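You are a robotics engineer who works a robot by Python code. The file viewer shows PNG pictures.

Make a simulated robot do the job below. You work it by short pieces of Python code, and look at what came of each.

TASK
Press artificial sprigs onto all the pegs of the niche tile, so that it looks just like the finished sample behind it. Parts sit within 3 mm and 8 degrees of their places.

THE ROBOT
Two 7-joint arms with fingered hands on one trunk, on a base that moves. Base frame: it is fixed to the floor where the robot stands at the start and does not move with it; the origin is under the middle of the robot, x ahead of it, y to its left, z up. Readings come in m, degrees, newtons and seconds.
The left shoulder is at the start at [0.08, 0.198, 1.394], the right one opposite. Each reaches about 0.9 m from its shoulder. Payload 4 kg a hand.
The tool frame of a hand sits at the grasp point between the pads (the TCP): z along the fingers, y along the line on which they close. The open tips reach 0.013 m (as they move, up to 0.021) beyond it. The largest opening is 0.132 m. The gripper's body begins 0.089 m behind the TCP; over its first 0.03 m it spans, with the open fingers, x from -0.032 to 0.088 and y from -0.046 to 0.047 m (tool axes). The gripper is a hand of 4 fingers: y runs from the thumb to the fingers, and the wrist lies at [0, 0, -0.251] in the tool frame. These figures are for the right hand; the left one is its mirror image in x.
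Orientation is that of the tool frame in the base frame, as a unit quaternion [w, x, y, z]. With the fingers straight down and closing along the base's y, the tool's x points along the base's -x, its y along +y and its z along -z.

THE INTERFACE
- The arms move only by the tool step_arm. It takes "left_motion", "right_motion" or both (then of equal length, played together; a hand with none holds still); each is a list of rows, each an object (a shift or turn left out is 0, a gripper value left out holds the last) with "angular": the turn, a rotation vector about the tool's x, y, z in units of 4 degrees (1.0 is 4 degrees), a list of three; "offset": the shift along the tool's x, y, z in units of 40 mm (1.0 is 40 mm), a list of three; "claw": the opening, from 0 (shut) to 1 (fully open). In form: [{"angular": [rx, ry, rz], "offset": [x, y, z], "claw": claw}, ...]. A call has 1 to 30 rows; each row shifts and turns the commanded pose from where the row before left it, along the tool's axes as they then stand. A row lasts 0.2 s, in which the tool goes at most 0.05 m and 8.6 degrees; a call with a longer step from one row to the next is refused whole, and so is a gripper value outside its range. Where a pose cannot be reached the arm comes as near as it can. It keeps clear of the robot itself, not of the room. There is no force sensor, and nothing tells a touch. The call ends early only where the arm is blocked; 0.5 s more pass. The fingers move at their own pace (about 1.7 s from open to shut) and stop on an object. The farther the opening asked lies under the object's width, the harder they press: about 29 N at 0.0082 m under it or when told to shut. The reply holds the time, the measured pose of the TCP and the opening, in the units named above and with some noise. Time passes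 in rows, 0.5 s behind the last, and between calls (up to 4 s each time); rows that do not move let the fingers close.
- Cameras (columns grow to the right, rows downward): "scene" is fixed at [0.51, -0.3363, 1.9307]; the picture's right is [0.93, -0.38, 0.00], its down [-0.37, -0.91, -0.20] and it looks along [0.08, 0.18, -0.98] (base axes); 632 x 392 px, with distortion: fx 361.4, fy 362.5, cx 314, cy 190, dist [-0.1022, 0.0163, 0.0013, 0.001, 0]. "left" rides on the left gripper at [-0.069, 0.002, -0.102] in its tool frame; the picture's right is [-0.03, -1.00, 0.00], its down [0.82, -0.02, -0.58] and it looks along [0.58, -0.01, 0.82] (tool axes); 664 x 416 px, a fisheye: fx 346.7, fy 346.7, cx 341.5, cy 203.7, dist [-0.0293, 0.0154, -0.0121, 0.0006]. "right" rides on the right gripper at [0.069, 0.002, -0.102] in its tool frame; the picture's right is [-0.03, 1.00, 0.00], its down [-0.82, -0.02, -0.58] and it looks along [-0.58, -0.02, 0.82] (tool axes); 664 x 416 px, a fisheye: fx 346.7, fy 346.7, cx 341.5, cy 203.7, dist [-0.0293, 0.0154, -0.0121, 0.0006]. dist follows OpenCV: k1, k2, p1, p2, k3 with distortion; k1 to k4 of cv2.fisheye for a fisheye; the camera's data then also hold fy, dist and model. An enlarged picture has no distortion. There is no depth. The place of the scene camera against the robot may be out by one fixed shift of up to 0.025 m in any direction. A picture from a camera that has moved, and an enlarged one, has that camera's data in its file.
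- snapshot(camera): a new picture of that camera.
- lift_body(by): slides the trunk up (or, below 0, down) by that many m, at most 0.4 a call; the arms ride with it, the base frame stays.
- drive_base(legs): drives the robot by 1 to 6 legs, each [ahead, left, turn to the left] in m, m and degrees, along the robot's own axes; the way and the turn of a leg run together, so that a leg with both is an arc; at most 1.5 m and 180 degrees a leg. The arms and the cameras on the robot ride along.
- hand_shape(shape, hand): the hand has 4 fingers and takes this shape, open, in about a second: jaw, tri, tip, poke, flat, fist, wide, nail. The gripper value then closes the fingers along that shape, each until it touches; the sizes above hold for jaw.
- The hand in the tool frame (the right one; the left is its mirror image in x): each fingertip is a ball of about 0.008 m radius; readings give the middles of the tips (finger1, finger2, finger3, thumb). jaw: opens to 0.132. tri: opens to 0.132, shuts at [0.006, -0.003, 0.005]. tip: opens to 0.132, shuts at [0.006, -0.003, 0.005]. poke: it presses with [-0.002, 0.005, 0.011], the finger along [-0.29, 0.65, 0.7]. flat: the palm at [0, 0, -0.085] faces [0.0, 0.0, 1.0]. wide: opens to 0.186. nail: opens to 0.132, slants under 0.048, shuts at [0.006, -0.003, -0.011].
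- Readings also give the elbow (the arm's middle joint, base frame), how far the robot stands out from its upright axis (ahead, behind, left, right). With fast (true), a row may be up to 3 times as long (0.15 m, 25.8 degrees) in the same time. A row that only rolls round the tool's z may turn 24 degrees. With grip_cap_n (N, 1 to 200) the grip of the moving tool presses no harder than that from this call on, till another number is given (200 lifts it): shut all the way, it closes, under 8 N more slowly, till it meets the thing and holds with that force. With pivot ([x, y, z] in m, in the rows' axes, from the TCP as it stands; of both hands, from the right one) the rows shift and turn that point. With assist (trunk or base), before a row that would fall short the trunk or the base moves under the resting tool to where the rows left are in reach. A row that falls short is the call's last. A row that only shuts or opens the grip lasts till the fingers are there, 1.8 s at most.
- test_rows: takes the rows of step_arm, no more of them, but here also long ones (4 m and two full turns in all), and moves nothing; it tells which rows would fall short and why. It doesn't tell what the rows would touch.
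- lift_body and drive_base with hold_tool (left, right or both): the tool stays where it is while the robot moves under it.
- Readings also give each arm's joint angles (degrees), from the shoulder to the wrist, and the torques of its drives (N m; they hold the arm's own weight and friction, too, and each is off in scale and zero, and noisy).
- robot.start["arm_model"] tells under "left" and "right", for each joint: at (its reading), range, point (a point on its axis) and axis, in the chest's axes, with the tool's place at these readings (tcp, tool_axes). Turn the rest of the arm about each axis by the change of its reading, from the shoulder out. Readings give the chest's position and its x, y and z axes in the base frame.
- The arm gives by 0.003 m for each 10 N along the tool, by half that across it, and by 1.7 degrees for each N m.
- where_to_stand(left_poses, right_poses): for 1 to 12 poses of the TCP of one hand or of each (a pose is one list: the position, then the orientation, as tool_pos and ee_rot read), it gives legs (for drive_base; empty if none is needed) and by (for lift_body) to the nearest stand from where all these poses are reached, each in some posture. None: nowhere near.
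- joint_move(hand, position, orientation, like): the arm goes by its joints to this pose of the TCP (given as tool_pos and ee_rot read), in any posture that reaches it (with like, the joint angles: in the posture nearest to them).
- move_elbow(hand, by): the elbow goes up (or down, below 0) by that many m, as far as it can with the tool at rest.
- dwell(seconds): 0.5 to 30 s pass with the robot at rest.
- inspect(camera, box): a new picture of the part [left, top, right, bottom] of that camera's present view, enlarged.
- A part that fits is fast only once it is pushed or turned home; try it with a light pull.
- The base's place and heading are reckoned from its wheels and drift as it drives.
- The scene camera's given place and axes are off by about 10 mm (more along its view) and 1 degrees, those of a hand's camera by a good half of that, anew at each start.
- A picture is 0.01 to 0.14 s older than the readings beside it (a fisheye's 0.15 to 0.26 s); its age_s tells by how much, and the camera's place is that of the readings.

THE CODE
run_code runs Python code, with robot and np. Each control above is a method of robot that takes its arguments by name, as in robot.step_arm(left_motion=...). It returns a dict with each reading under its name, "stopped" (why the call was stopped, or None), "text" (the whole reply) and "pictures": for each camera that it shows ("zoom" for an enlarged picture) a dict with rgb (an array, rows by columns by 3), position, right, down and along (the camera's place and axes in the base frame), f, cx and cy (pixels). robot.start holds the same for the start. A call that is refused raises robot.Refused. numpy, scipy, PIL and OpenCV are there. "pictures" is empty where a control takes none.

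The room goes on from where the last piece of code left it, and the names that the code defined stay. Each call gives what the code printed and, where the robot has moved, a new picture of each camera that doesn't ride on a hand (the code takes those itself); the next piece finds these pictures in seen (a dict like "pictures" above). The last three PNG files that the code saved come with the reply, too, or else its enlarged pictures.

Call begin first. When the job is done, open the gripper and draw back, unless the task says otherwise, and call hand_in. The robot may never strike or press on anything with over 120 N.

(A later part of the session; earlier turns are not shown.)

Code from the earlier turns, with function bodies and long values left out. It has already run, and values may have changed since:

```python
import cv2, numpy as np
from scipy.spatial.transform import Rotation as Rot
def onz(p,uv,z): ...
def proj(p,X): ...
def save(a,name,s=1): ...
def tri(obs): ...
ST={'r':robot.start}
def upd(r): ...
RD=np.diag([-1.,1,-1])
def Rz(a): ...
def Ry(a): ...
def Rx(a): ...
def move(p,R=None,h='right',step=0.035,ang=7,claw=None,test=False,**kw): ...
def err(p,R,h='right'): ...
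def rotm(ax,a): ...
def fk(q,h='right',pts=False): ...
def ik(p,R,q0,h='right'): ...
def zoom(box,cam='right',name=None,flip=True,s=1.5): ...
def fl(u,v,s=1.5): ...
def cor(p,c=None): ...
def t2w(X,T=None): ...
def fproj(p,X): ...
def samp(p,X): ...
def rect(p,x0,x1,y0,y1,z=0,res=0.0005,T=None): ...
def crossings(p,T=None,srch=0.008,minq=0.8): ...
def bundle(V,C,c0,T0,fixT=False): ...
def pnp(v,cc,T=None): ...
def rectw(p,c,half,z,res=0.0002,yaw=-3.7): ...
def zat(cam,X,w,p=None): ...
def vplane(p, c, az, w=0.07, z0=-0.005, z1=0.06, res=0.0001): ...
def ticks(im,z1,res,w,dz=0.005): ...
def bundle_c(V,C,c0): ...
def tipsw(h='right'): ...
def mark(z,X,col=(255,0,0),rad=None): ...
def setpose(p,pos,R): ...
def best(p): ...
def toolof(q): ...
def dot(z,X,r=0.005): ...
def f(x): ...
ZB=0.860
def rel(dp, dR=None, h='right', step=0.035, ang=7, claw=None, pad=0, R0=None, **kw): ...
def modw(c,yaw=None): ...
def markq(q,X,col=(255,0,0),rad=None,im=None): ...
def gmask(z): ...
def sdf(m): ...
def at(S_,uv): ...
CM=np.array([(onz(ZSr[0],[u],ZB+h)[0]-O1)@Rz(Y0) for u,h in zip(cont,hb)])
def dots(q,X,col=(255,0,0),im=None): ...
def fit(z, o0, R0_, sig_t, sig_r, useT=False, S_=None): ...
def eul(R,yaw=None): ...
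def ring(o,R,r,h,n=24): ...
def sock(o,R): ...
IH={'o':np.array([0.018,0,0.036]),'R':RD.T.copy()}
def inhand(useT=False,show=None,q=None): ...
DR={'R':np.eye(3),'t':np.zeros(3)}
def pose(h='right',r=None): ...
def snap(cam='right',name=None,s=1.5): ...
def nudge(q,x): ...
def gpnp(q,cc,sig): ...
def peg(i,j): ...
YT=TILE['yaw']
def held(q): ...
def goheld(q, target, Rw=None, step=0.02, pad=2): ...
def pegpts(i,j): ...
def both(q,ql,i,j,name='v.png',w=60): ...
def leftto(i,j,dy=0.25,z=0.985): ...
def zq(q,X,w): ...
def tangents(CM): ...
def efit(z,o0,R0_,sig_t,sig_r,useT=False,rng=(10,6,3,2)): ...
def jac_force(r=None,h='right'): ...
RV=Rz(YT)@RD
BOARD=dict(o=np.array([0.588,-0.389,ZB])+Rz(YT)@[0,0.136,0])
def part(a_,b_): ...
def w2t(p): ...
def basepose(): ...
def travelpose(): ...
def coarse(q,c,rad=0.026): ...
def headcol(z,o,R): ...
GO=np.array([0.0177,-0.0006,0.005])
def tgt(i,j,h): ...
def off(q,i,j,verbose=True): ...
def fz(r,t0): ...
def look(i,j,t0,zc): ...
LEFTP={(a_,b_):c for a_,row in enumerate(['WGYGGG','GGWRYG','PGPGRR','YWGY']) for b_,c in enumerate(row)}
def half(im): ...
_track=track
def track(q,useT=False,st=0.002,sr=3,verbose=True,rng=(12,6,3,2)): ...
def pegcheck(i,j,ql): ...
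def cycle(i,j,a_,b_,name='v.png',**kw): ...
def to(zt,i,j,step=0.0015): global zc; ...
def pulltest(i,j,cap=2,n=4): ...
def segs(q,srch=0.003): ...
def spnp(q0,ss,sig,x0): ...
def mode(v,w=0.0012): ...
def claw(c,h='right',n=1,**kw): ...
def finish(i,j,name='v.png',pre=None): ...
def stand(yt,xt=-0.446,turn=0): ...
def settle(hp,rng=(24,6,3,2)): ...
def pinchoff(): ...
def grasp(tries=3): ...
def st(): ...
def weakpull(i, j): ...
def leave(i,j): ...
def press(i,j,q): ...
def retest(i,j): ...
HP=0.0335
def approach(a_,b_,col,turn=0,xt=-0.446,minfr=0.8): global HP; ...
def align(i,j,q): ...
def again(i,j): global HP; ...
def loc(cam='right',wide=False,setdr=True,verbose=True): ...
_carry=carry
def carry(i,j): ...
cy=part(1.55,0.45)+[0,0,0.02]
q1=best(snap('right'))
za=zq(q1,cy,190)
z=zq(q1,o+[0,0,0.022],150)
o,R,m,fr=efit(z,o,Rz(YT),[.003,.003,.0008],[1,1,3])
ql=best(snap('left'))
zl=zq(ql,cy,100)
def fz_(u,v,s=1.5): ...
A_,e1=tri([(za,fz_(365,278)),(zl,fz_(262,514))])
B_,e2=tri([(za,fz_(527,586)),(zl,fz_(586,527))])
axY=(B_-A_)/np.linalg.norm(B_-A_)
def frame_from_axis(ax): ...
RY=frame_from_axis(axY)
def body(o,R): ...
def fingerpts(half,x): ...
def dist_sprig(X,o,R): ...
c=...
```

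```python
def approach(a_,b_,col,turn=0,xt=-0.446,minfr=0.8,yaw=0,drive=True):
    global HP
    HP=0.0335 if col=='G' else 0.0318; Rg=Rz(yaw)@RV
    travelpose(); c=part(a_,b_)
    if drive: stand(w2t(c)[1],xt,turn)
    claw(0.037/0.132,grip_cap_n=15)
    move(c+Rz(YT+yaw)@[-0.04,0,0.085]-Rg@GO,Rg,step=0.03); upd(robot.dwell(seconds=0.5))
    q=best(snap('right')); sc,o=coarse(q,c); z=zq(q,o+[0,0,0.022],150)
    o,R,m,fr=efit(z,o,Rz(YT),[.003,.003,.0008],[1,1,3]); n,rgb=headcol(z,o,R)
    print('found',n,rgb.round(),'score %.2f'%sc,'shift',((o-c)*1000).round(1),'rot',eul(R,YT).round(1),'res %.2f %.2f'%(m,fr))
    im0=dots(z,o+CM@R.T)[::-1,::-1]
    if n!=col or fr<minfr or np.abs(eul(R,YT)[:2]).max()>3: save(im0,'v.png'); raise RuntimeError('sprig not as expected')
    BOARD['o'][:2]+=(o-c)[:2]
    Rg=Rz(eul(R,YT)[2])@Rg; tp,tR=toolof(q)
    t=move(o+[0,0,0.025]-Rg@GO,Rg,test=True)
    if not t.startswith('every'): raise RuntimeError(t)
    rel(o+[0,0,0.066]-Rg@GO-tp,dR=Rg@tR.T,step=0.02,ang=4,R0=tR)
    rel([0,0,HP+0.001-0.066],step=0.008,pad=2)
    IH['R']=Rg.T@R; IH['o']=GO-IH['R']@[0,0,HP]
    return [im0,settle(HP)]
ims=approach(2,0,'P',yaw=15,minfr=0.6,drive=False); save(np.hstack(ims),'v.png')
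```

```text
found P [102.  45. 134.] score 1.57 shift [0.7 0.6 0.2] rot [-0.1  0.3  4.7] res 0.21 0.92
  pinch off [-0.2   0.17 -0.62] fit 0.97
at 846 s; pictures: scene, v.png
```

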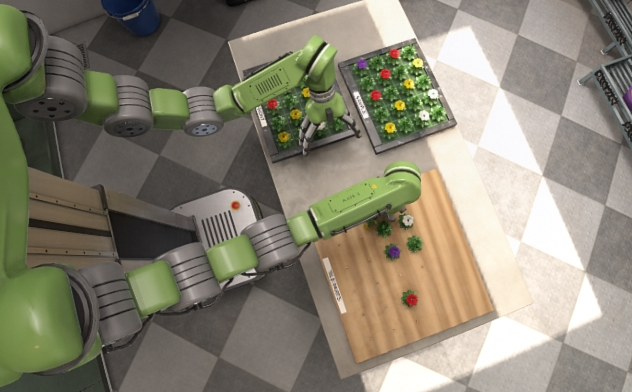

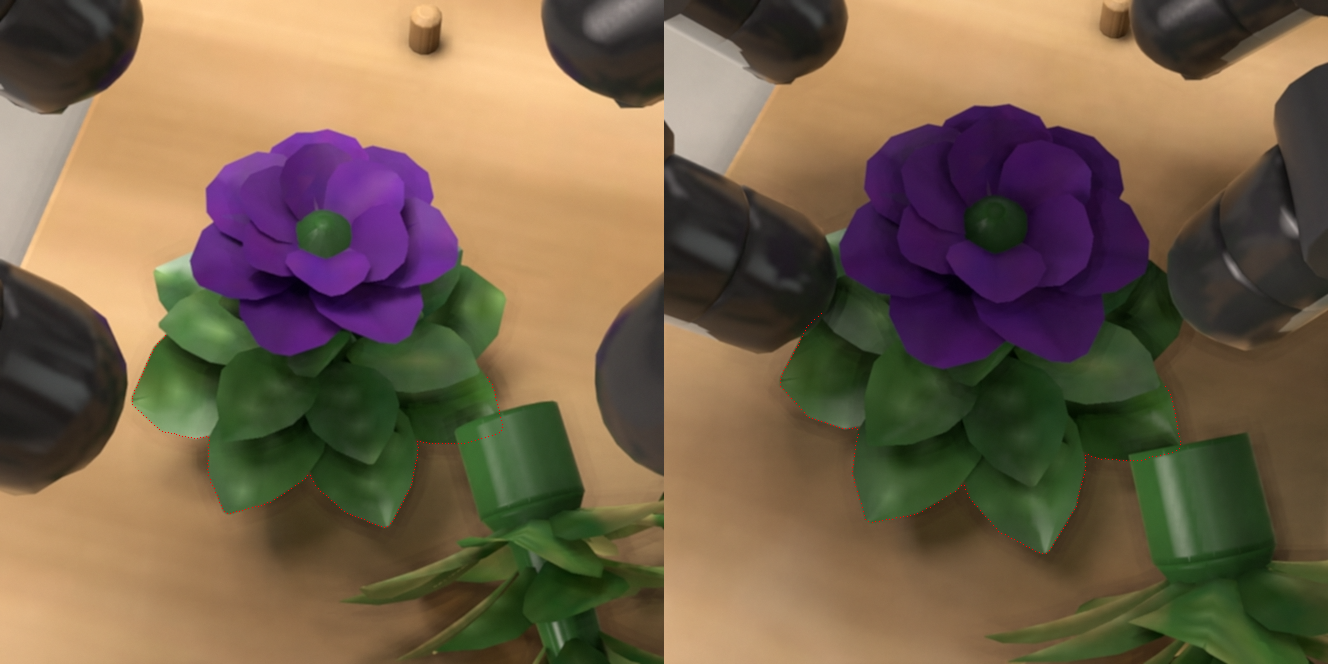

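```python
g=grasp(); del LEFTP[(2,0)]
rel(Rz(YT)@[0.004,0.008,0.002],step=0.004,pad=1); st()
assert abs(pinchoff())<2.5
finish(0,4,'v1.png',[ims[1],g])
```

```text
track: o [18.97 -1.44 35.76] rot [ -0.7   0.7 -15.8] fit 0.94
  tips [0.018, 0.016, 0.0036] [0.0184, -0.016, 0.0038] axis off pinch 1.4
  track: o [18.91 -1.28 35.62] rot [  0.1   0.8 -16.1] fit 0.97
  height over board 13.6 axis off pinch 1.3
  track: o [18.99 -1.25 35.68] rot [  0.2   1.1 -16. ] fit 0.97
    0.0126 [[0.0174, 0.0141, 0.0041], [-0.0182, 0.0044, 0.0036], [-0.0187, -0.0051, 0.004], [0.0184, -0.016, 0.0038]] off 1.2 h 16.0
base [-0.444  0.414] -0.1 chest 1.3801
  track: o [19.12 -1.3  35.56] rot [  0.2   1.4 -16.3] fit 0.91
right grid n 27 [15, 12] res 0.05 [3.8 0.7 0. ] [0.02 0.05 0.72]
  peg seen at dx 0.3 mm, contrast 64
  socket-peg mm [ 4.31 -0.   84.03] tilt [ 0.1 -0.4  0.6]
right grid n 15 [7, 8] res 0.08 [ 0.9 -0.2  0.4] [-0.02  0.04  0.02]
  track: o [19.25 -1.03 35.48] rot [  0.1   1.2 -16.3] fit 0.96
  socket-peg mm [ 0.23  0.01 24.32] tilt [-0.4  1.4  0.1]
  socket-peg mm [ 0.4   0.61 14.4 ] tilt [0.4 0.7 0.2]
  peg seen at dx 0.2 mm, contrast 74
  cmd 7.5 sock [-0.08  0.59  7.43] tilt [0.3 0.8 0.1] hand [19.3 -0.9 35.2] F -0 fit 0.97 n 8
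  cmd 4.0 sock [-0.53  0.43  2.76] tilt [0.4 0.7 0.1] hand [19.3 -1.  35.2] F 0 fit 0.97 n 8
  cmd -6.0 sock [-0.01  0.11 -0.21] tilt [0.1 0.7 0.1] hand [19.4 -0.9 35.1] F 11 fit 0.96 n 8
  weak pinch tips [0.0194, 0.0104, -0.0099, -0.0183]
  cmd 0.0 sock [-0.29  0.25  0.29] tilt [0.1 0.7 0.1] hand [19.4 -0.9 37.9] F 0 fit 0.95 n 10
  cmd 2.0 sock [-0.17  0.18  0.12] tilt [0.1 0.6 0.1] hand [19.4 -0.9 38.2] F -3 fit 0.96 n 9
  cmd 3.0 sock [-0.27  0.21  0.22] tilt [0.2 0.6 0.1] hand [19.4 -0.8 38.7] F -4 fit 0.96 n 8
placed (0, 4) [-0.25  0.36  0.25] [0.5 0.8 0.1] fit 1.00 n 14
at 879 s; pictures: scene, v1.png
```

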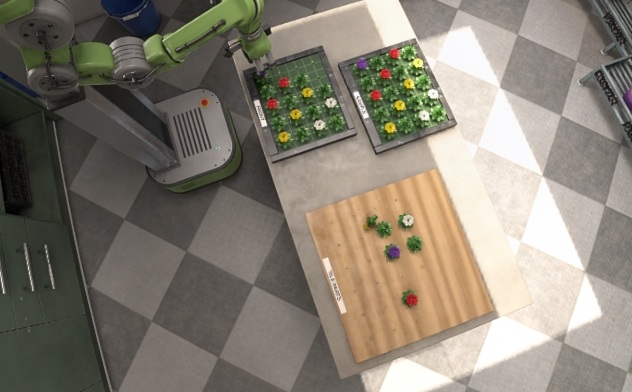

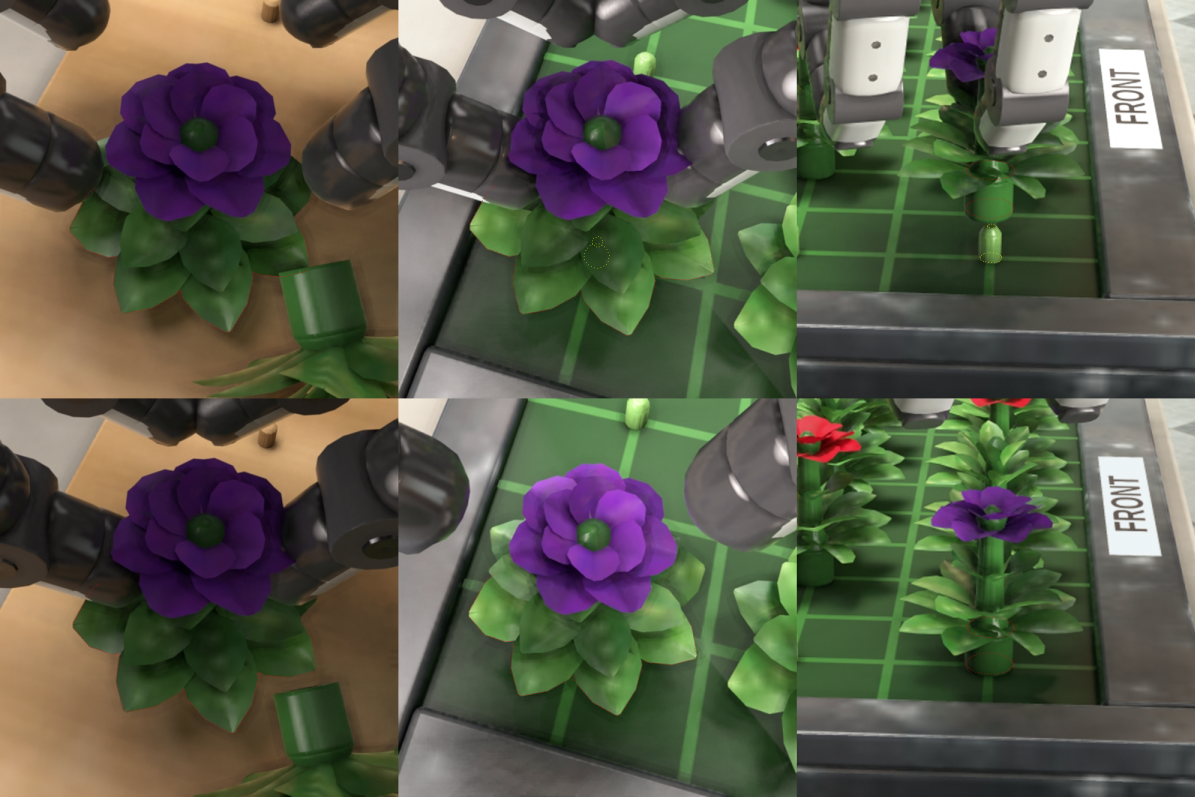

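```python
ims=approach(2,1,'G',yaw=-10,minfr=0.6); g=grasp(); del LEFTP[(2,1)]
rel(Rz(YT)@[0.005,-0.005,0.003],step=0.004,pad=1); st()
save(np.hstack([ims[1],g]),'v.png')
assert abs(pinchoff())<2.5
finish(1,4,'v1.png',[ims[1],g])
```

```text
base [-0.448 -0.169] -0.2 chest 1.3839
found G [57. 92. 41.] score 1.97 shift [ 0.1 -1.2 -0.4] rot [ 0.3 -0.   0.5] res 0.25 0.97
  pinch off [-0.59 -1.28  0.28] fit 0.98
  pinch off [ 0.21 -0.54  0.34] fit 0.97
  track: o [17.6   0.1  37.64] rot [-0.2  0.2 12.8] fit 0.95
  tips [0.0174, 0.0166, 0.0043] [0.0188, -0.0136, 0.0055] axis off pinch 0.3
  track: o [17.61 -0.23 37.4 ] rot [-1.3  0.4 12.9] fit 0.97
  height over board 12.8 axis off pinch 0.3
  track: o [17.62 -0.22 37.37] rot [-1.1  0.4 12.9] fit 0.97
    0.0091 [[0.0174, 0.0166, 0.0043], [-0.0183, 0.0061, 0.0034], [-0.0187, -0.0045, 0.005], [0.0188, -0.0136, 0.0055]] off 0.3 h 17.0
base [-0.449  0.425] -0.9 chest 1.3867
  track: o [17.74 -0.51 37.62] rot [-1.5  1.  13.3] fit 0.94
right grid n 43 [26, 17] res 0.07 [-0.5 -4.4  0.2] [-0.03  0.01  1.06]
  peg seen at dx 0.3 mm, contrast 82
  socket-peg mm [ 0.01 -2.99 85.55] tilt [ 0.6 -0.2  1.2]
right grid n 23 [14, 9] res 0.05 [-0.1  0.3 -0.1] [-0.01  0.04 -0.08]
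  track: o [17.16  0.87 37.17] rot [ 2.7 -0.  15.7] fit 0.94
  socket-peg mm [ 0.17  1.4  24.33] tilt [ 3.5 -0.3  2.1]
  socket-peg mm [-0.72 -0.5  13.35] tilt [ 0.2  1.2 -1.3]
  socket-peg mm [-0.45 -0.18 12.81] tilt [-1.2  1.8 -1.3]
  peg seen at dx 0.3 mm, contrast 83
  cmd 7.5 sock [-0.18  0.31  8.9 ] tilt [-1.3  1.9 -1.3] hand [17.7  0.4 37.4] F 0 fit 0.97 n 11
  cmd 4.0 sock [-0.1  -0.15  4.03] tilt [-1.3  2.2 -1.3] hand [17.8  0.4 37.4] F -0 fit 0.97 n 14
  cmd -6.0 sock [-0.18  0.1  -0.13] tilt [-1.1  2.  -1.4] hand [17.9 -0.4 36.7] F 7 fit 0.96 n 14
  weak pinch tips [0.0175, 0.007, -0.0059, -0.0169]
  cmd 0.0 sock [-0.28  0.14 -0.17] tilt [ 0.2  1.6 -1.3] hand [18.   0.2 37.4] F 2 fit 0.94 n 16
  cmd 2.0 sock [-0.24  0.12 -0.07] tilt [ 0.1  1.5 -1.3] hand [17.9  0.5 37.9] F -1 fit 0.94 n 15
  cmd 3.0 sock [-0.15  0.06 -0.13] tilt [-0.   1.2 -1.4] hand [17.7  0.8 38.4] F -2 fit 0.94 n 15
  cmd 4.0 sock [-0.17  0.09  0.05] tilt [ 0.1  1.1 -1.3] hand [17.8  1.3 39.4] F -2 fit 0.95 n 14
placed (1, 4) [-0.01  0.14  0.09] [ 0.1  0.8 -1.4] fit 1.00 n 21
at 925 s; pictures: scene, v.png, v1.png
```

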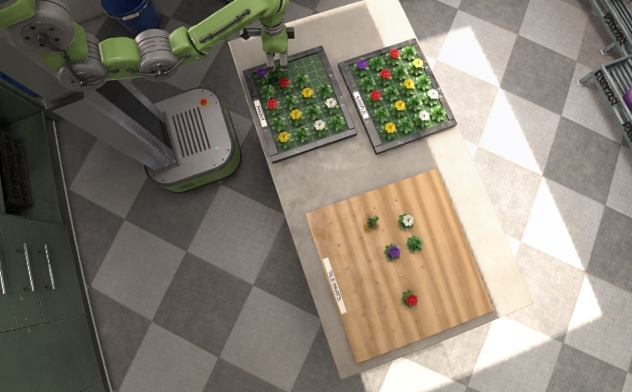

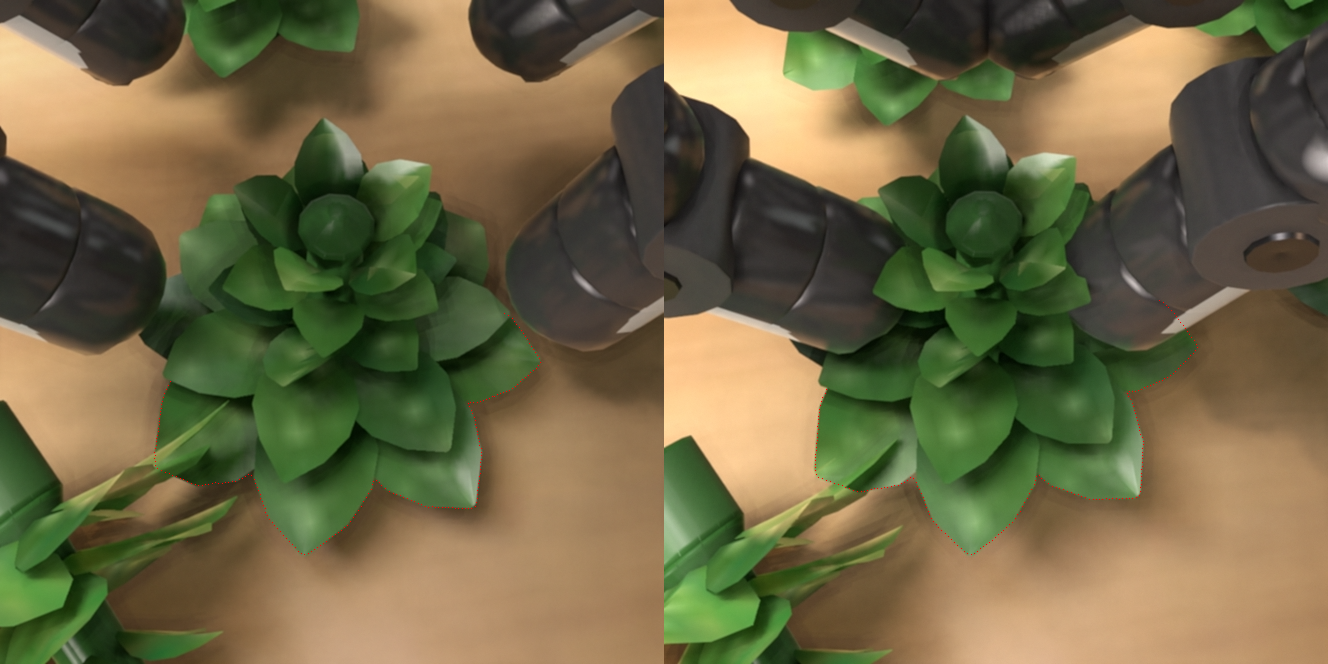

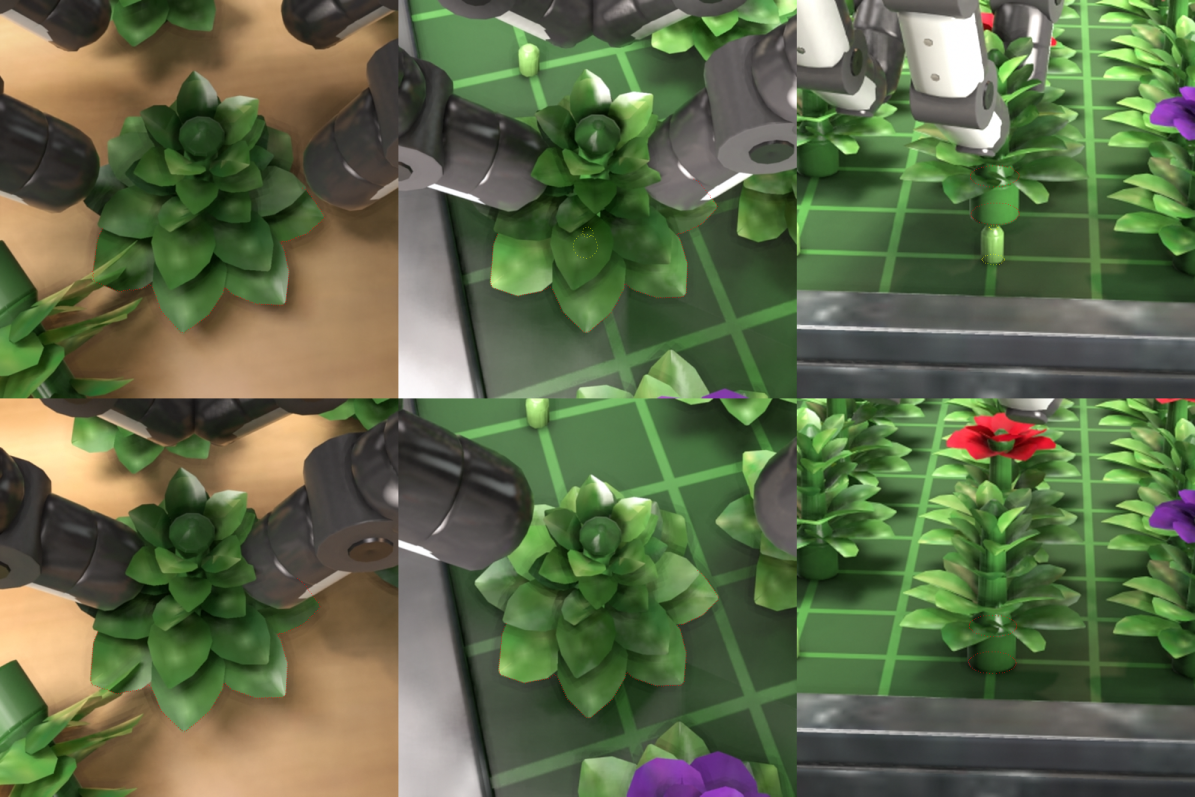

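```python
cycle(2,4,2,4,'v1.png')
```

```text
=== peg (2, 4) R from (2, 4)
base [-0.444 -0.358] -0.6 chest 1.3723
found R [154.  17.  30.] score 1.99 shift [-2.7 -1.  -1. ] rot [ 0.   0.6 -0.1] res 0.25 1.00
  pinch off [ 0.12 -0.72  0.58] fit 1.00
  pinch off [-0.17 -0.26  0.02] fit 1.00
  track: o [18.47 -0.94 36.77] rot [-0.2  1.1 -0.1] fit 0.54
  tips [0.0184, 0.0174, 0.0051] [0.0182, -0.0152, 0.0053] axis off pinch 0.7
  track: o [18.47 -0.94 36.77] rot [-0.2  1.1 -0.1] fit 0.55
  height over board 13.0 axis off pinch 0.7
Traceback (most recent call last):
  File "code77", line 2, in <module>
    cycle(2,4,2,4,'v1.png')
    ~~~~~^^^^^^^^^^^^^^^^^^
  File "code48", line 17, in cycle
    ims=approach(a_,b_,WANT[i][j],**kw); del LEFTP[(a_,b_)]; g=grasp()
                                                               ~~~~~^^
  File "code60", line 49, in grasp
    if fr<0.6 or o[2]-ZB<0.007 or abs(e)>2.6: save(im,'v.png'); raise RuntimeError('grasp doubtful')
                                                                ^^^^^^^^^^^^^^^^^^^^^^^^^^^^^^^^^^^^
RuntimeError: grasp doubtful
at 940 s; pictures: scene, v.png
```

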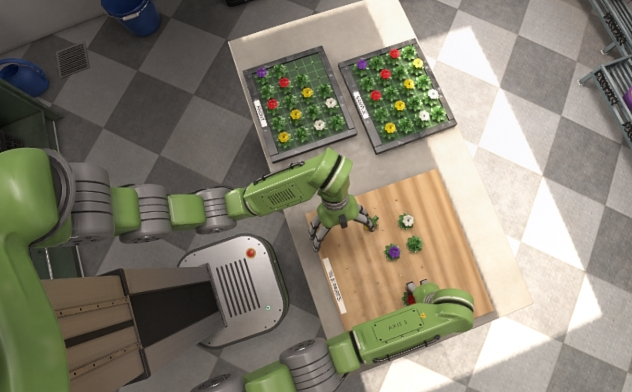

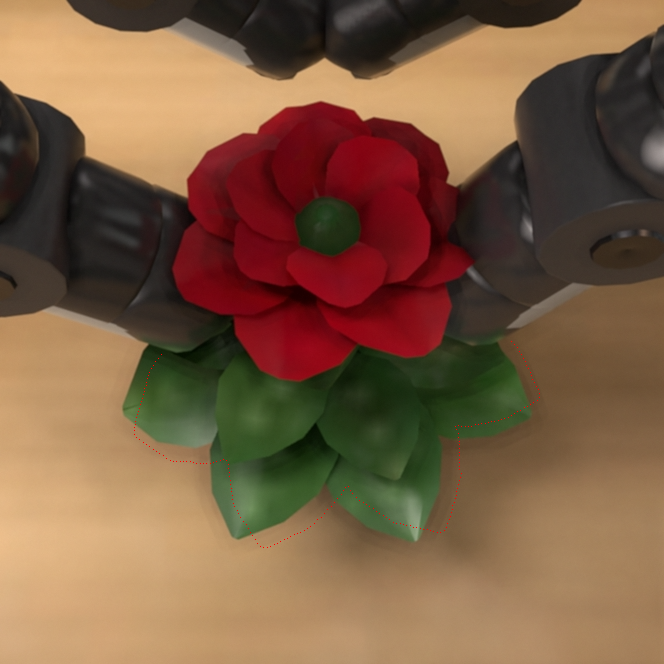

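```python
def track(q,useT=False,st=0.002,sr=3,verbose=True,rng=(12,6,3,2)):
    keep=dict(IH); z,fr=_track(q,useT,st,sr,False,rng)
    if fr<0.85:
        tp,tR=toolof(q); bs=(fr,dict(IH))
        for yw in (0,-6,6,-12,12):
            o,R,m,f2=efit(z,tp+tR@keep['o'],tR@keep['R']@Rz(yw),[.005]*3,[6]*3,useT,(40,8,4,2))
            if f2>bs[0] and f2>0.6: bs=(f2,dict(o=tR.T@(o-tp),R=tR.T@R))
            if f2>0.9: break
        fr=bs[0]; IH.update(bs[1])
    if verbose: print('  track: o',(IH['o']*1000).round(2),'rot',np.degrees(Rot.from_matrix(RD@IH['R']).as_rotvec()).round(1),'fit %.2f'%fr)
    return z,fr
q=best(snap('right')); z,fr=track(q); print(pinchoff()); assert fr>0.85 and abs(pinchoff())<2.6
finish(2,4,'v1.png')
```

```text
track: o [17.84 -0.66 36.49] rot [-0.8 -0.6 -6.5] fit 0.99
0.9689011587120997
base [-0.443  0.431] -1.2 chest 1.373
  track: o [18.06 -0.29 36.49] rot [-0.9 -0.4 -6.9] fit 0.94
right grid n 37 [21, 16] res 0.06 [ 2.7 -5.3  0.1] [0.03 0.02 0.99]
  peg seen at dx 0.3 mm, contrast 83
  socket-peg mm [ 3.91 -5.3  84.93] tilt [-0.3 -0.4  1.1]
right grid n 18 [11, 7] res 0.06 [-0.6 -0.4  0.7] [-0.02  0.01  0.13]
  track: o [18.15 -0.21 36.31] rot [-1.5 -0.4 -7.3] fit 0.98
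  socket-peg mm [ 0.15  1.01 24.94] tilt [-0.5  1.1 -0.1]
  socket-peg mm [-0.29 -0.18 13.34] tilt [ 0.7  0.7 -0. ]
  peg seen at dx 0.3 mm, contrast 78
  cmd 7.5 sock [-0.41  0.23  6.88] tilt [ 0.2  0.7 -0.1] hand [18.1 -0.1 35.9] F -0 fit 0.99 n 9
  cmd 4.0 sock [-0.37  0.12  3.  ] tilt [ 0.5 -0.1 -0.1] hand [17.8 -0.2 35.8] F 1 fit 0.99 n 6
  cmd -6.0 sock [ 0.05  0.11 -0.12] tilt [ 0.4  0.7 -0.2] hand [18.1  0.1 35.6] F 10 fit 0.98 n 6
  weak pinch tips [0.0203, 0.0067, -0.007, -0.0169]
  cmd 0.0 sock [0.01 0.21 0.16] tilt [ 0.4  0.8 -0.2] hand [17.3  0.2 36.7] F -0 fit 0.98 n 7
  cmd 2.0 sock [ 0.05  0.09 -0.1 ] tilt [ 0.4  0.8 -0.2] hand [17.3 -0.1 37.1] F -3 fit 0.98 n 8
  cmd 3.0 sock [0.02 0.12 0.  ] tilt [ 0.3  0.8 -0.2] hand [17.4 -0.3 37.8] F -4 fit 0.98 n 8
placed (2, 4) [-0.08  0.31 -0.25] [ 0.4  1.1 -0.2] fit 0.99 n 8
at 969 s; pictures: scene, v1.png
```

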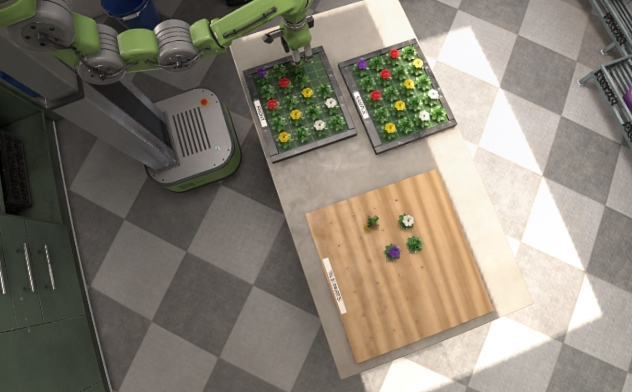

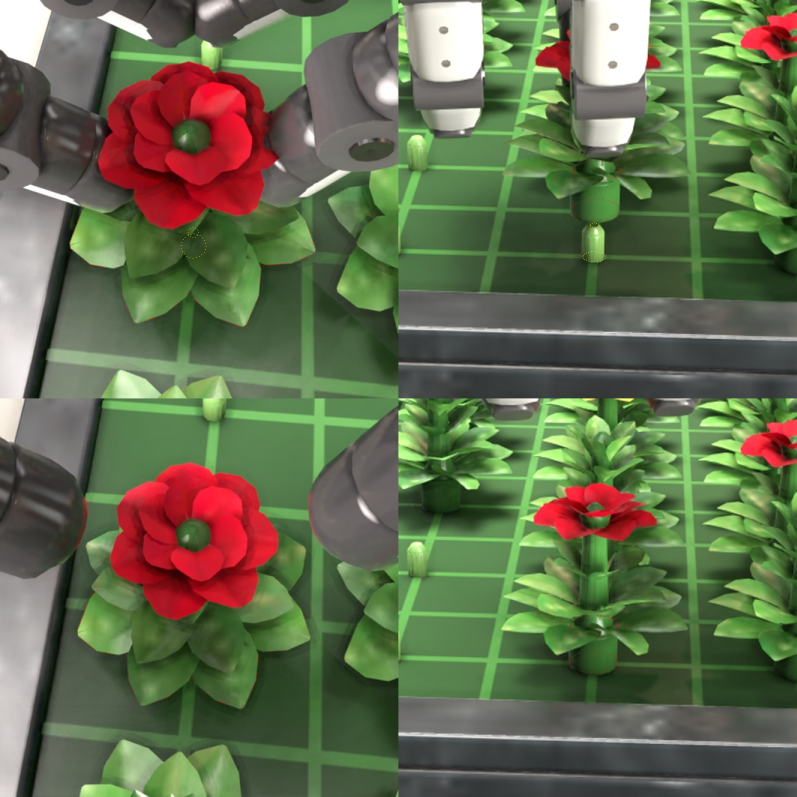

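```python
travelpose(); c=part(1.5,0.55); stand(w2t(c)[1]-0.02); claw(0.05/0.132,grip_cap_n=15)
cy=c+[0,0,0.018]; Rv2=Rz(28.7)@RV
move(cy+Rz(YT+28.7)@[0.02,0,0.075],Rv2); upd(robot.dwell(seconds=0.5)); q1=best(snap('right')); za=zq(q1,cy,190)
ql=best(snap('left')); zl=zq(ql,cy,100)
save(za['rgb'][::-1,::-1],'v1.png',1.5); save(zl['rgb'][::-1,::-1],'v2.png',1.5); print(ST['r']['right_joint angles'],w2t(pose('left')[0]))
def Rlev(head,tilt):   # tool heading 'head' (tile frame), camera on top, tilted from straight down by 'tilt'
    return Rz(YT+head)@Ry(-tilt)@Rz(180)@RD
def chain(path,q0,base_t,ch=1.40):
    q_=np.array(q0,float)
    for pt,R in path:
        q_,e=ik(np.array([pt[0]-base_t[0],pt[1]-base_t[1],pt[2]-ch]),Rz(-YT)@R,q_); P=fk(q_,pts=True)[2]
        print(np.round(pt,2),round(e,1),q_.round(),'elbow z %.2f wrist z %.2f'%(P[3][2]+ch,P[5][2]+ch))
path=[((0.05,-0.45,0.99),Rlev(h_,t_)) for h_,t_ in ((-151,0),(-120,0),(-90,0),(-90,30),(-75,55),(-55,75),(-35,90))]+[((0.05,-0.45,0.91),Rlev(-35,93))]
chain(path,ST['r']['right_joint angles'],(-0.56,-0.25))
```

```text
base [-0.444 -0.145] 0.1 chest 1.3726
[-3.1, 19.6, 42.0, 42.4, 132.4, 130.7, 17.2] [ 0.1115 -0.0996  0.1171]
[ 0.05 -0.45  0.99] 0.0 [  0.  21.  42.  40. 132. 131.  13.] elbow z 1.20 wrist z 1.24
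[ 0.05 -0.45  0.99] 0.0 [  0.  19.  55.  25. 138. 123. -13.] elbow z 1.23 wrist z 1.24
[ 0.05 -0.45  0.99] 0.0 [  0.  18.  60.  17. 140. 118. -40.] elbow z 1.24 wrist z 1.24
[ 0.05 -0.45  0.99] 0.0 [-13.  25.  54.  11. 111. 118. -28.] elbow z 1.25 wrist z 1.21
[ 0.05 -0.45  0.99] 0.0 [-22.  18.  53.  10.  90. 110. -24.] elbow z 1.22 wrist z 1.13
[ 0.05 -0.45  0.99] 0.0 [-26.  -2.  58.  19.  75.  93. -16.] elbow z 1.17 wrist z 1.06
[ 0.05 -0.45  0.99] 0.0 [-23. -18.  57.  29.  58.  71.   5.] elbow z 1.13 wrist z 0.99
[ 0.05 -0.45  0.91] 0.0 [-23.   5.  31.  14.  43.  81.  22.] elbow z 1.12 wrist z 0.90
at 976 s; pictures: scene, v1.png, v2.png
```

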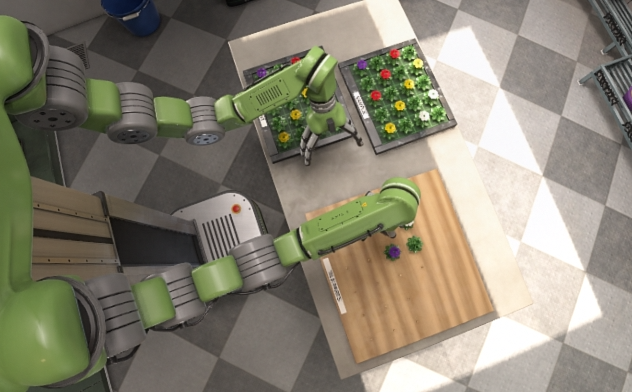

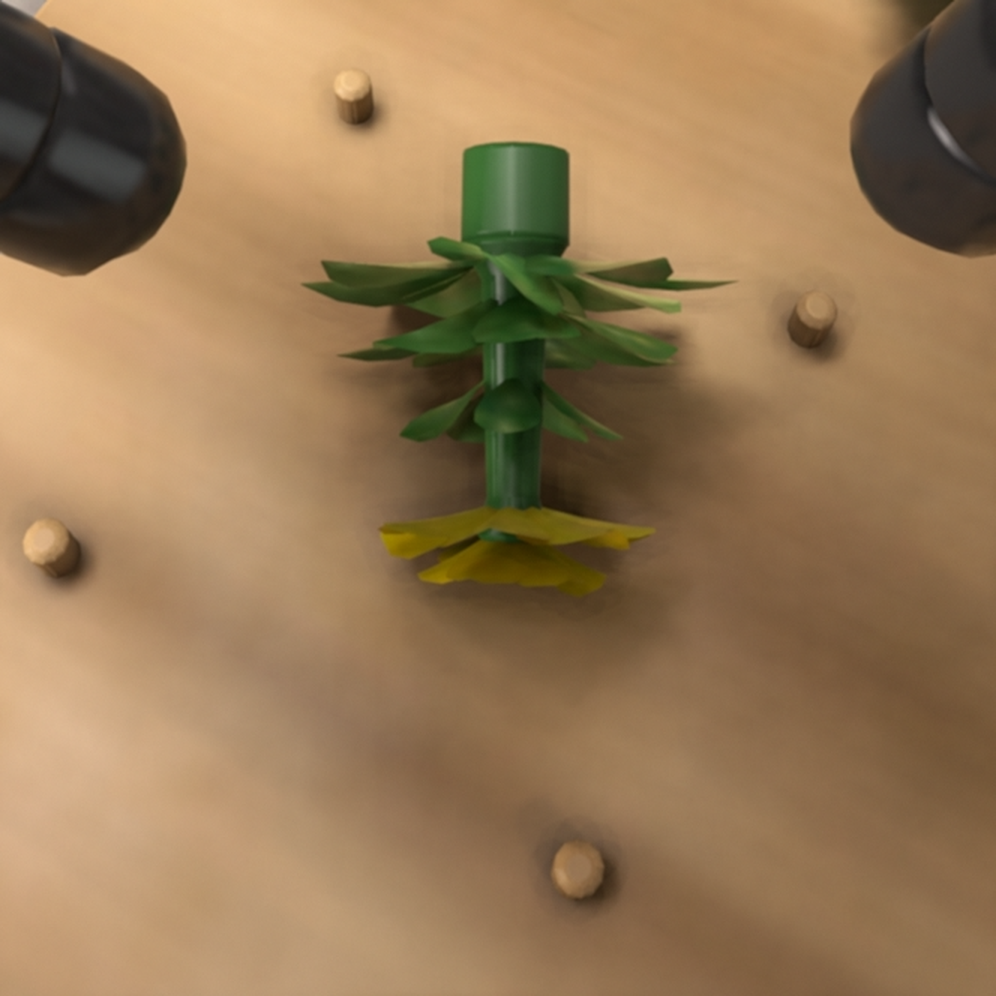

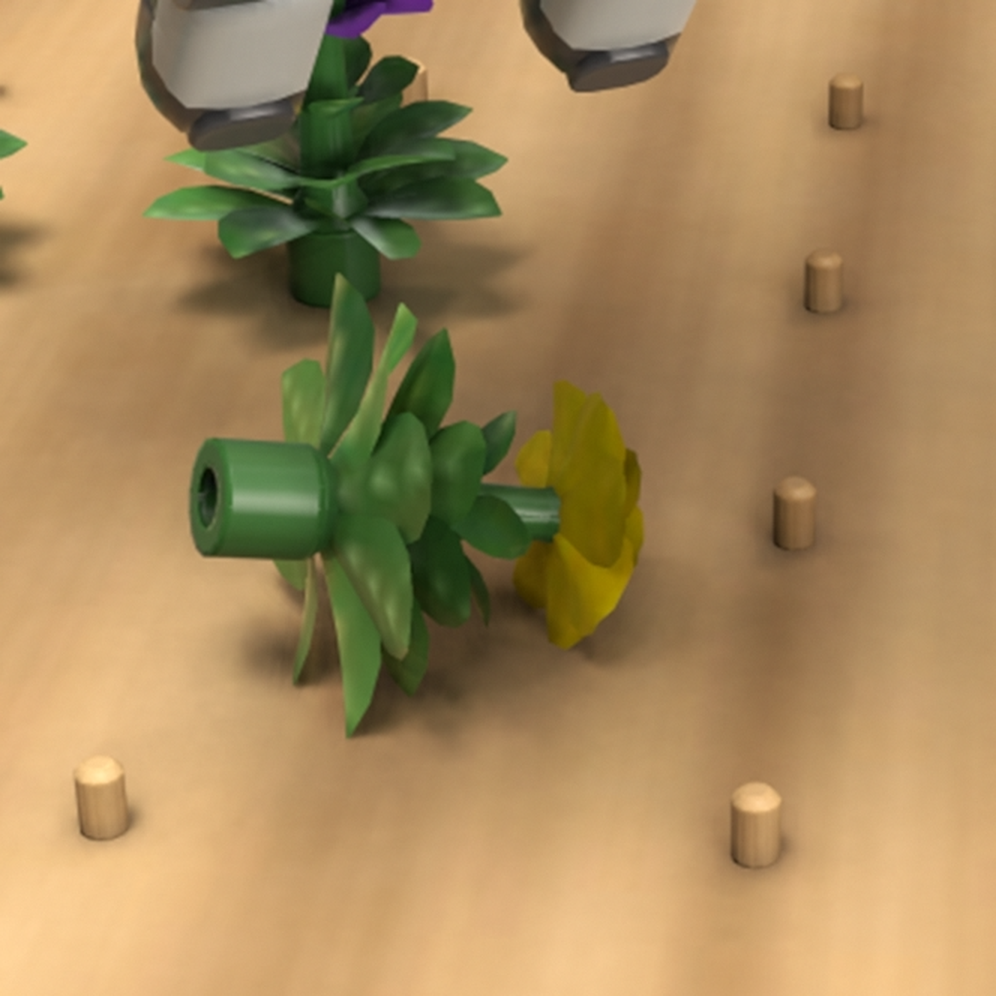

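```python
A_,e1=tri([(za,fz_(516,151)),(zl,fz_(207,497))]); B_,e2=tri([(za,fz_(513,512)),(zl,fz_(556,513))])
axY=(B_-A_)/np.linalg.norm(B_-A_); print(e1,e2,np.linalg.norm(B_-A_),Rz(-YT)@axY,np.degrees(np.arcsin(axY[2])),A_[2]-ZB,B_[2]-ZB)
pins=[tri([(za,fz_(*u)),(zl,fz_(*v))]) for u,v in (((351,81),(100,764)),((44,541),(756,791)),((577,871),(795,485)))]
for p_,e in pins: print(w2t(p_)*1000,p_[2]-ZB,e)
print('foot',onz(zl,[fz_(757,856)],ZB)[0]-pins[1][0],onz(zl,[fz_(102,828)],ZB)[0]-pins[0][0])
GF=np.array([-0.0183,-0.0003,0.0043]); headaz=np.degrees(np.arctan2(axY[1],axY[0]))
Rg=Rz(headaz+180)@Ry(-3)@RD; pinch=A_+axY*0.0318; print('pinch height',pinch[2]-ZB)
for half_ in (0.008,0.016,0.026):
    X=pinch-Rg@GF+np.array([[0.018,s_*half_,0.005] for s_ in (1,-1)])@Rg.T; print(half_,(np.linalg.norm(X-pins[2][0],axis=1)*1000).round(1),(X[:,2]-ZB)*1000)
claw(0.040/0.132); tp,tR=toolof(q1)
rel(pinch+[0,0,0.04]-Rg@GF-tp,dR=Rg@tR.T,step=0.015,ang=4,R0=tR); rel([0,0,-0.039],step=0.008,pad=2)
q=best(snap('right')); tp,tR=toolof(q); print((tp+tR@GF-pinch)*1000)
RY=frame_from_axis(axY); zb=zq(q,pinch,170); ql=best(snap('left')); zl2=zq(ql,pinch,100)
save(np.hstack([markq(zb,[tp+tR@GF],(0,255,255),im=dots(zb,body(A_,RY)))[::-1,::-1],markq(zl2,tipsw(),(0,255,255),im=dots(zl2,body(A_,RY)))[::-1,::-1]]),'v.png')
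```

```text
[0.00022191063523229176, 0.00022191063523227837] [0.00011078743421666101, 0.00011078743421660124] 0.04107222271810246 [-0.8683 -0.4315 -0.2446] -14.160006771082076 0.023500380671596988 0.013452856533223367
[ 185.8693 -280.9886   -0.1781] 0.006932945257149714 [0.00022540669371239126, 0.00022540669371253226]
[ 117.7076 -280.2002   -0.13  ] 0.006981095900298717 [0.00039439581686348535, 0.00039439581686362836]
[ 116.6493 -348.1141   -0.1838] 0.00692729625945121 [0.0005037876599096903, 0.0005037876599096137]
foot [ 0.0003  0.0014 -0.007 ] [ 0.0004  0.0013 -0.0069]
pinch height 0.015721126312921663
0.008 [17.6  8.8] [13.1223 13.1223]
0.016 [24.9 12.3] [13.1223 13.1223]
0.026 [34.5 20.6] [13.1223 13.1223]
[ 0.7217  0.5192 -0.0099]
at 980 s; pictures: scene, v.png
```

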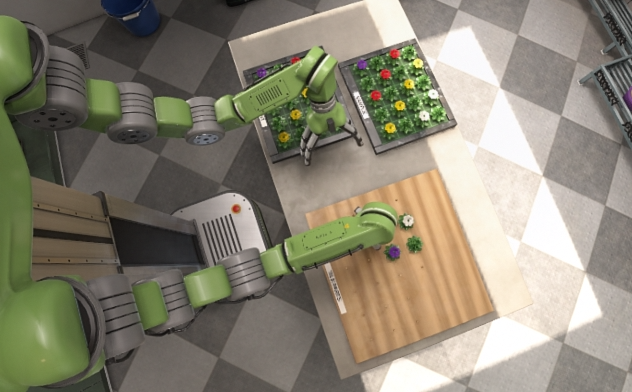

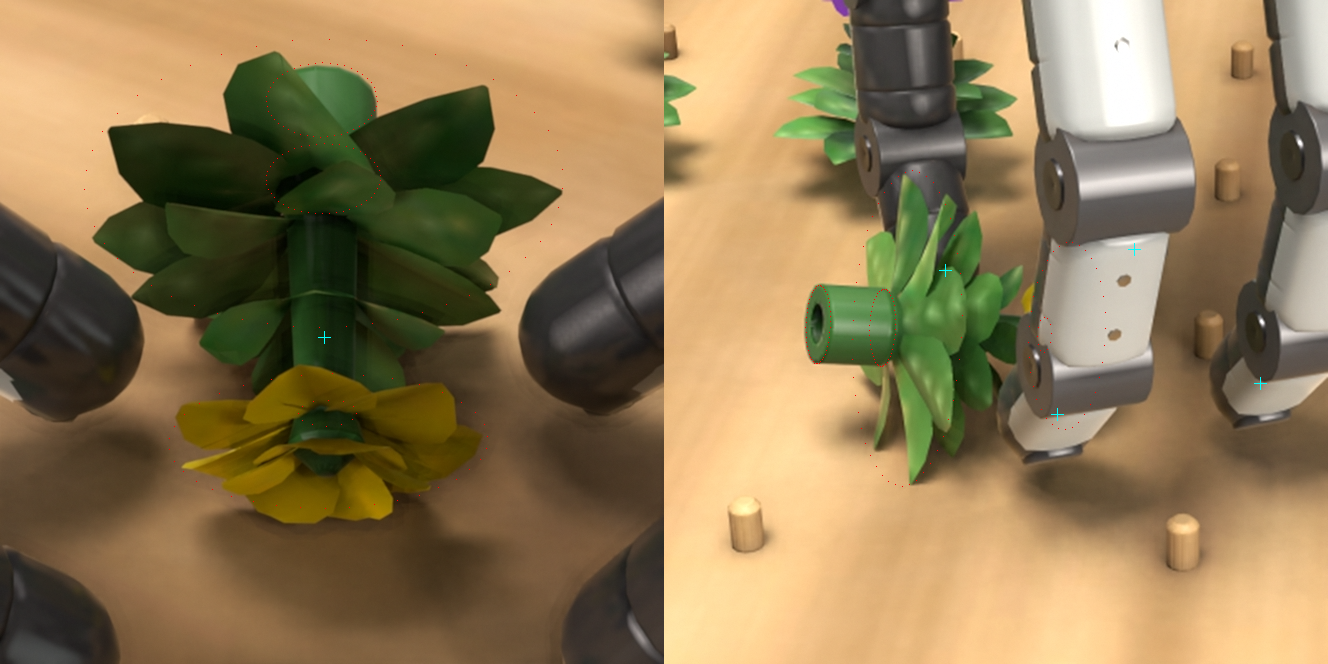

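```python
Rg=Rz(headaz+180)@Ry(-1.5)@RD; tp,tR=toolof(q)
rel(pinch+Rg@[0,0.0005,0]-Rg@GF-tp,dR=Rg@tR.T,step=0.002,ang=1,R0=tR,pad=2)
ims=[]
def two(X,w=170,wl=100):
    q=best(snap('right')); zb=zq(q,X,w); ql=best(snap('left')); zl2=zq(ql,X,wl); return q,zb,ql,zl2
r=claw(0.026/0.132,grip_cap_n=5); print(r['right_fingertips'])
r=claw(0.0,grip_cap_n=5); print(r['right_fingertips'])
q,zb,ql,zl2=two(pinch); tp,tR=toolof(q); print((tp+tR@GF-pinch)*1000)
save(np.hstack([markq(zb,[tp+tR@GF],(0,255,255),im=dots(zb,body(A_,RY)))[::-1,::-1],markq(zl2,tipsw(),(0,255,255),im=dots(zl2,body(A_,RY)))[::-1,::-1]]),'v.png')
```

```text
[[0.0184, 0.0212, 0.0049], [-0.018, 0.0214, 0.0057], [-0.018, -0.0198, 0.0055], [0.0174, -0.0205, 0.0052]]
[[0.0174, 0.0048, 0.0039], [-0.0175, 0.017, 0.0056], [-0.0175, -0.0167, 0.0052], [0.0185, -0.0074, 0.0047]]
[ 0.7245 -0.1265  0.8055]
at 983 s; pictures: scene, v.png
```

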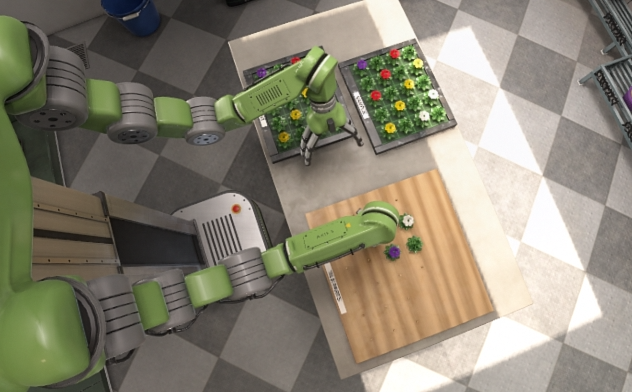

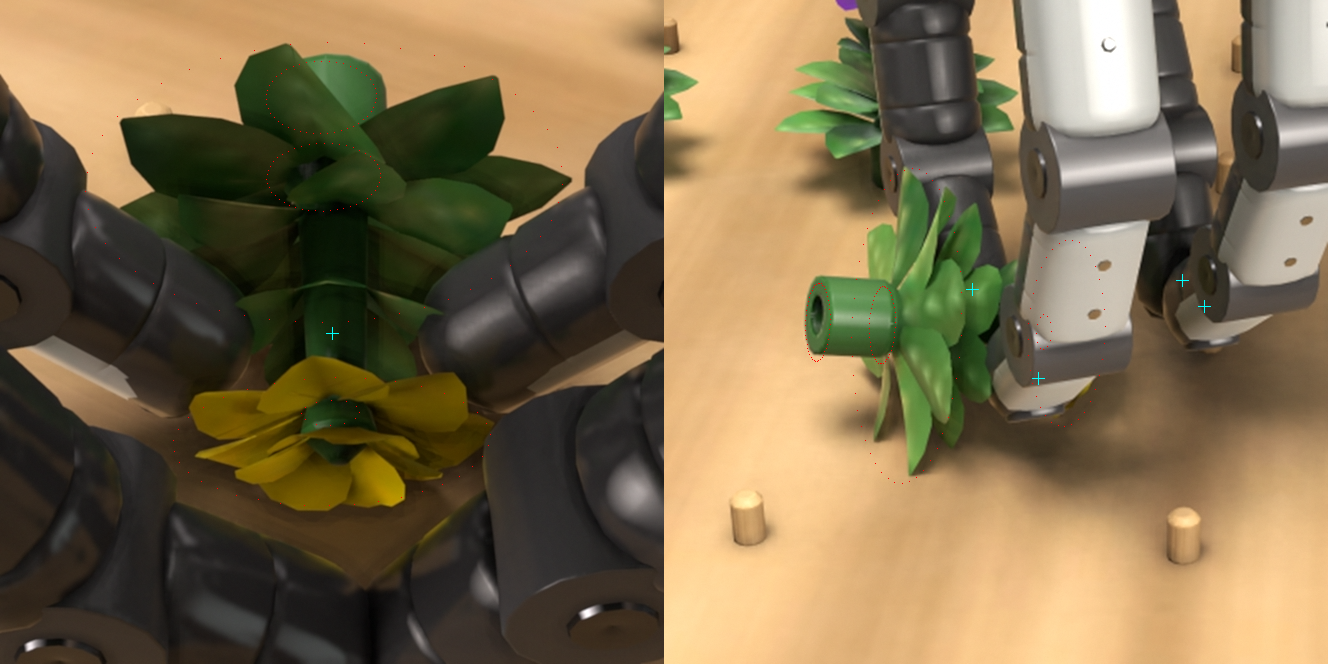

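```python
r=claw(0.0,grip_cap_n=10,n=2); r=rel([0,0,0.015],step=0.003,pad=2); print(r['right_fingertips'])
p1=pinch+[0,0,0.015]; q,zb,ql,zl2=two(p1); i1=np.hstack([zb['rgb'][::-1,::-1],zl2['rgb'][::-1,::-1]])
r=upd(robot.dwell(seconds=4)); print(r['right_fingertips'])
q,zb,ql,zl2=two(p1); i2=np.hstack([zb['rgb'][::-1,::-1],zl2['rgb'][::-1,::-1]])
save(np.vstack([i1,i2]),'v.png')
```

```text
[[0.0176, 0.005, 0.0042], [-0.0177, 0.0163, 0.0051], [-0.0175, -0.0167, 0.0052], [0.0179, -0.0054, 0.0056]]
[[0.0176, 0.005, 0.0042], [-0.0177, 0.0163, 0.0051], [-0.0175, -0.0167, 0.0052], [0.0179, -0.0054, 0.0056]]
at 989 s; pictures: scene, v.png
```

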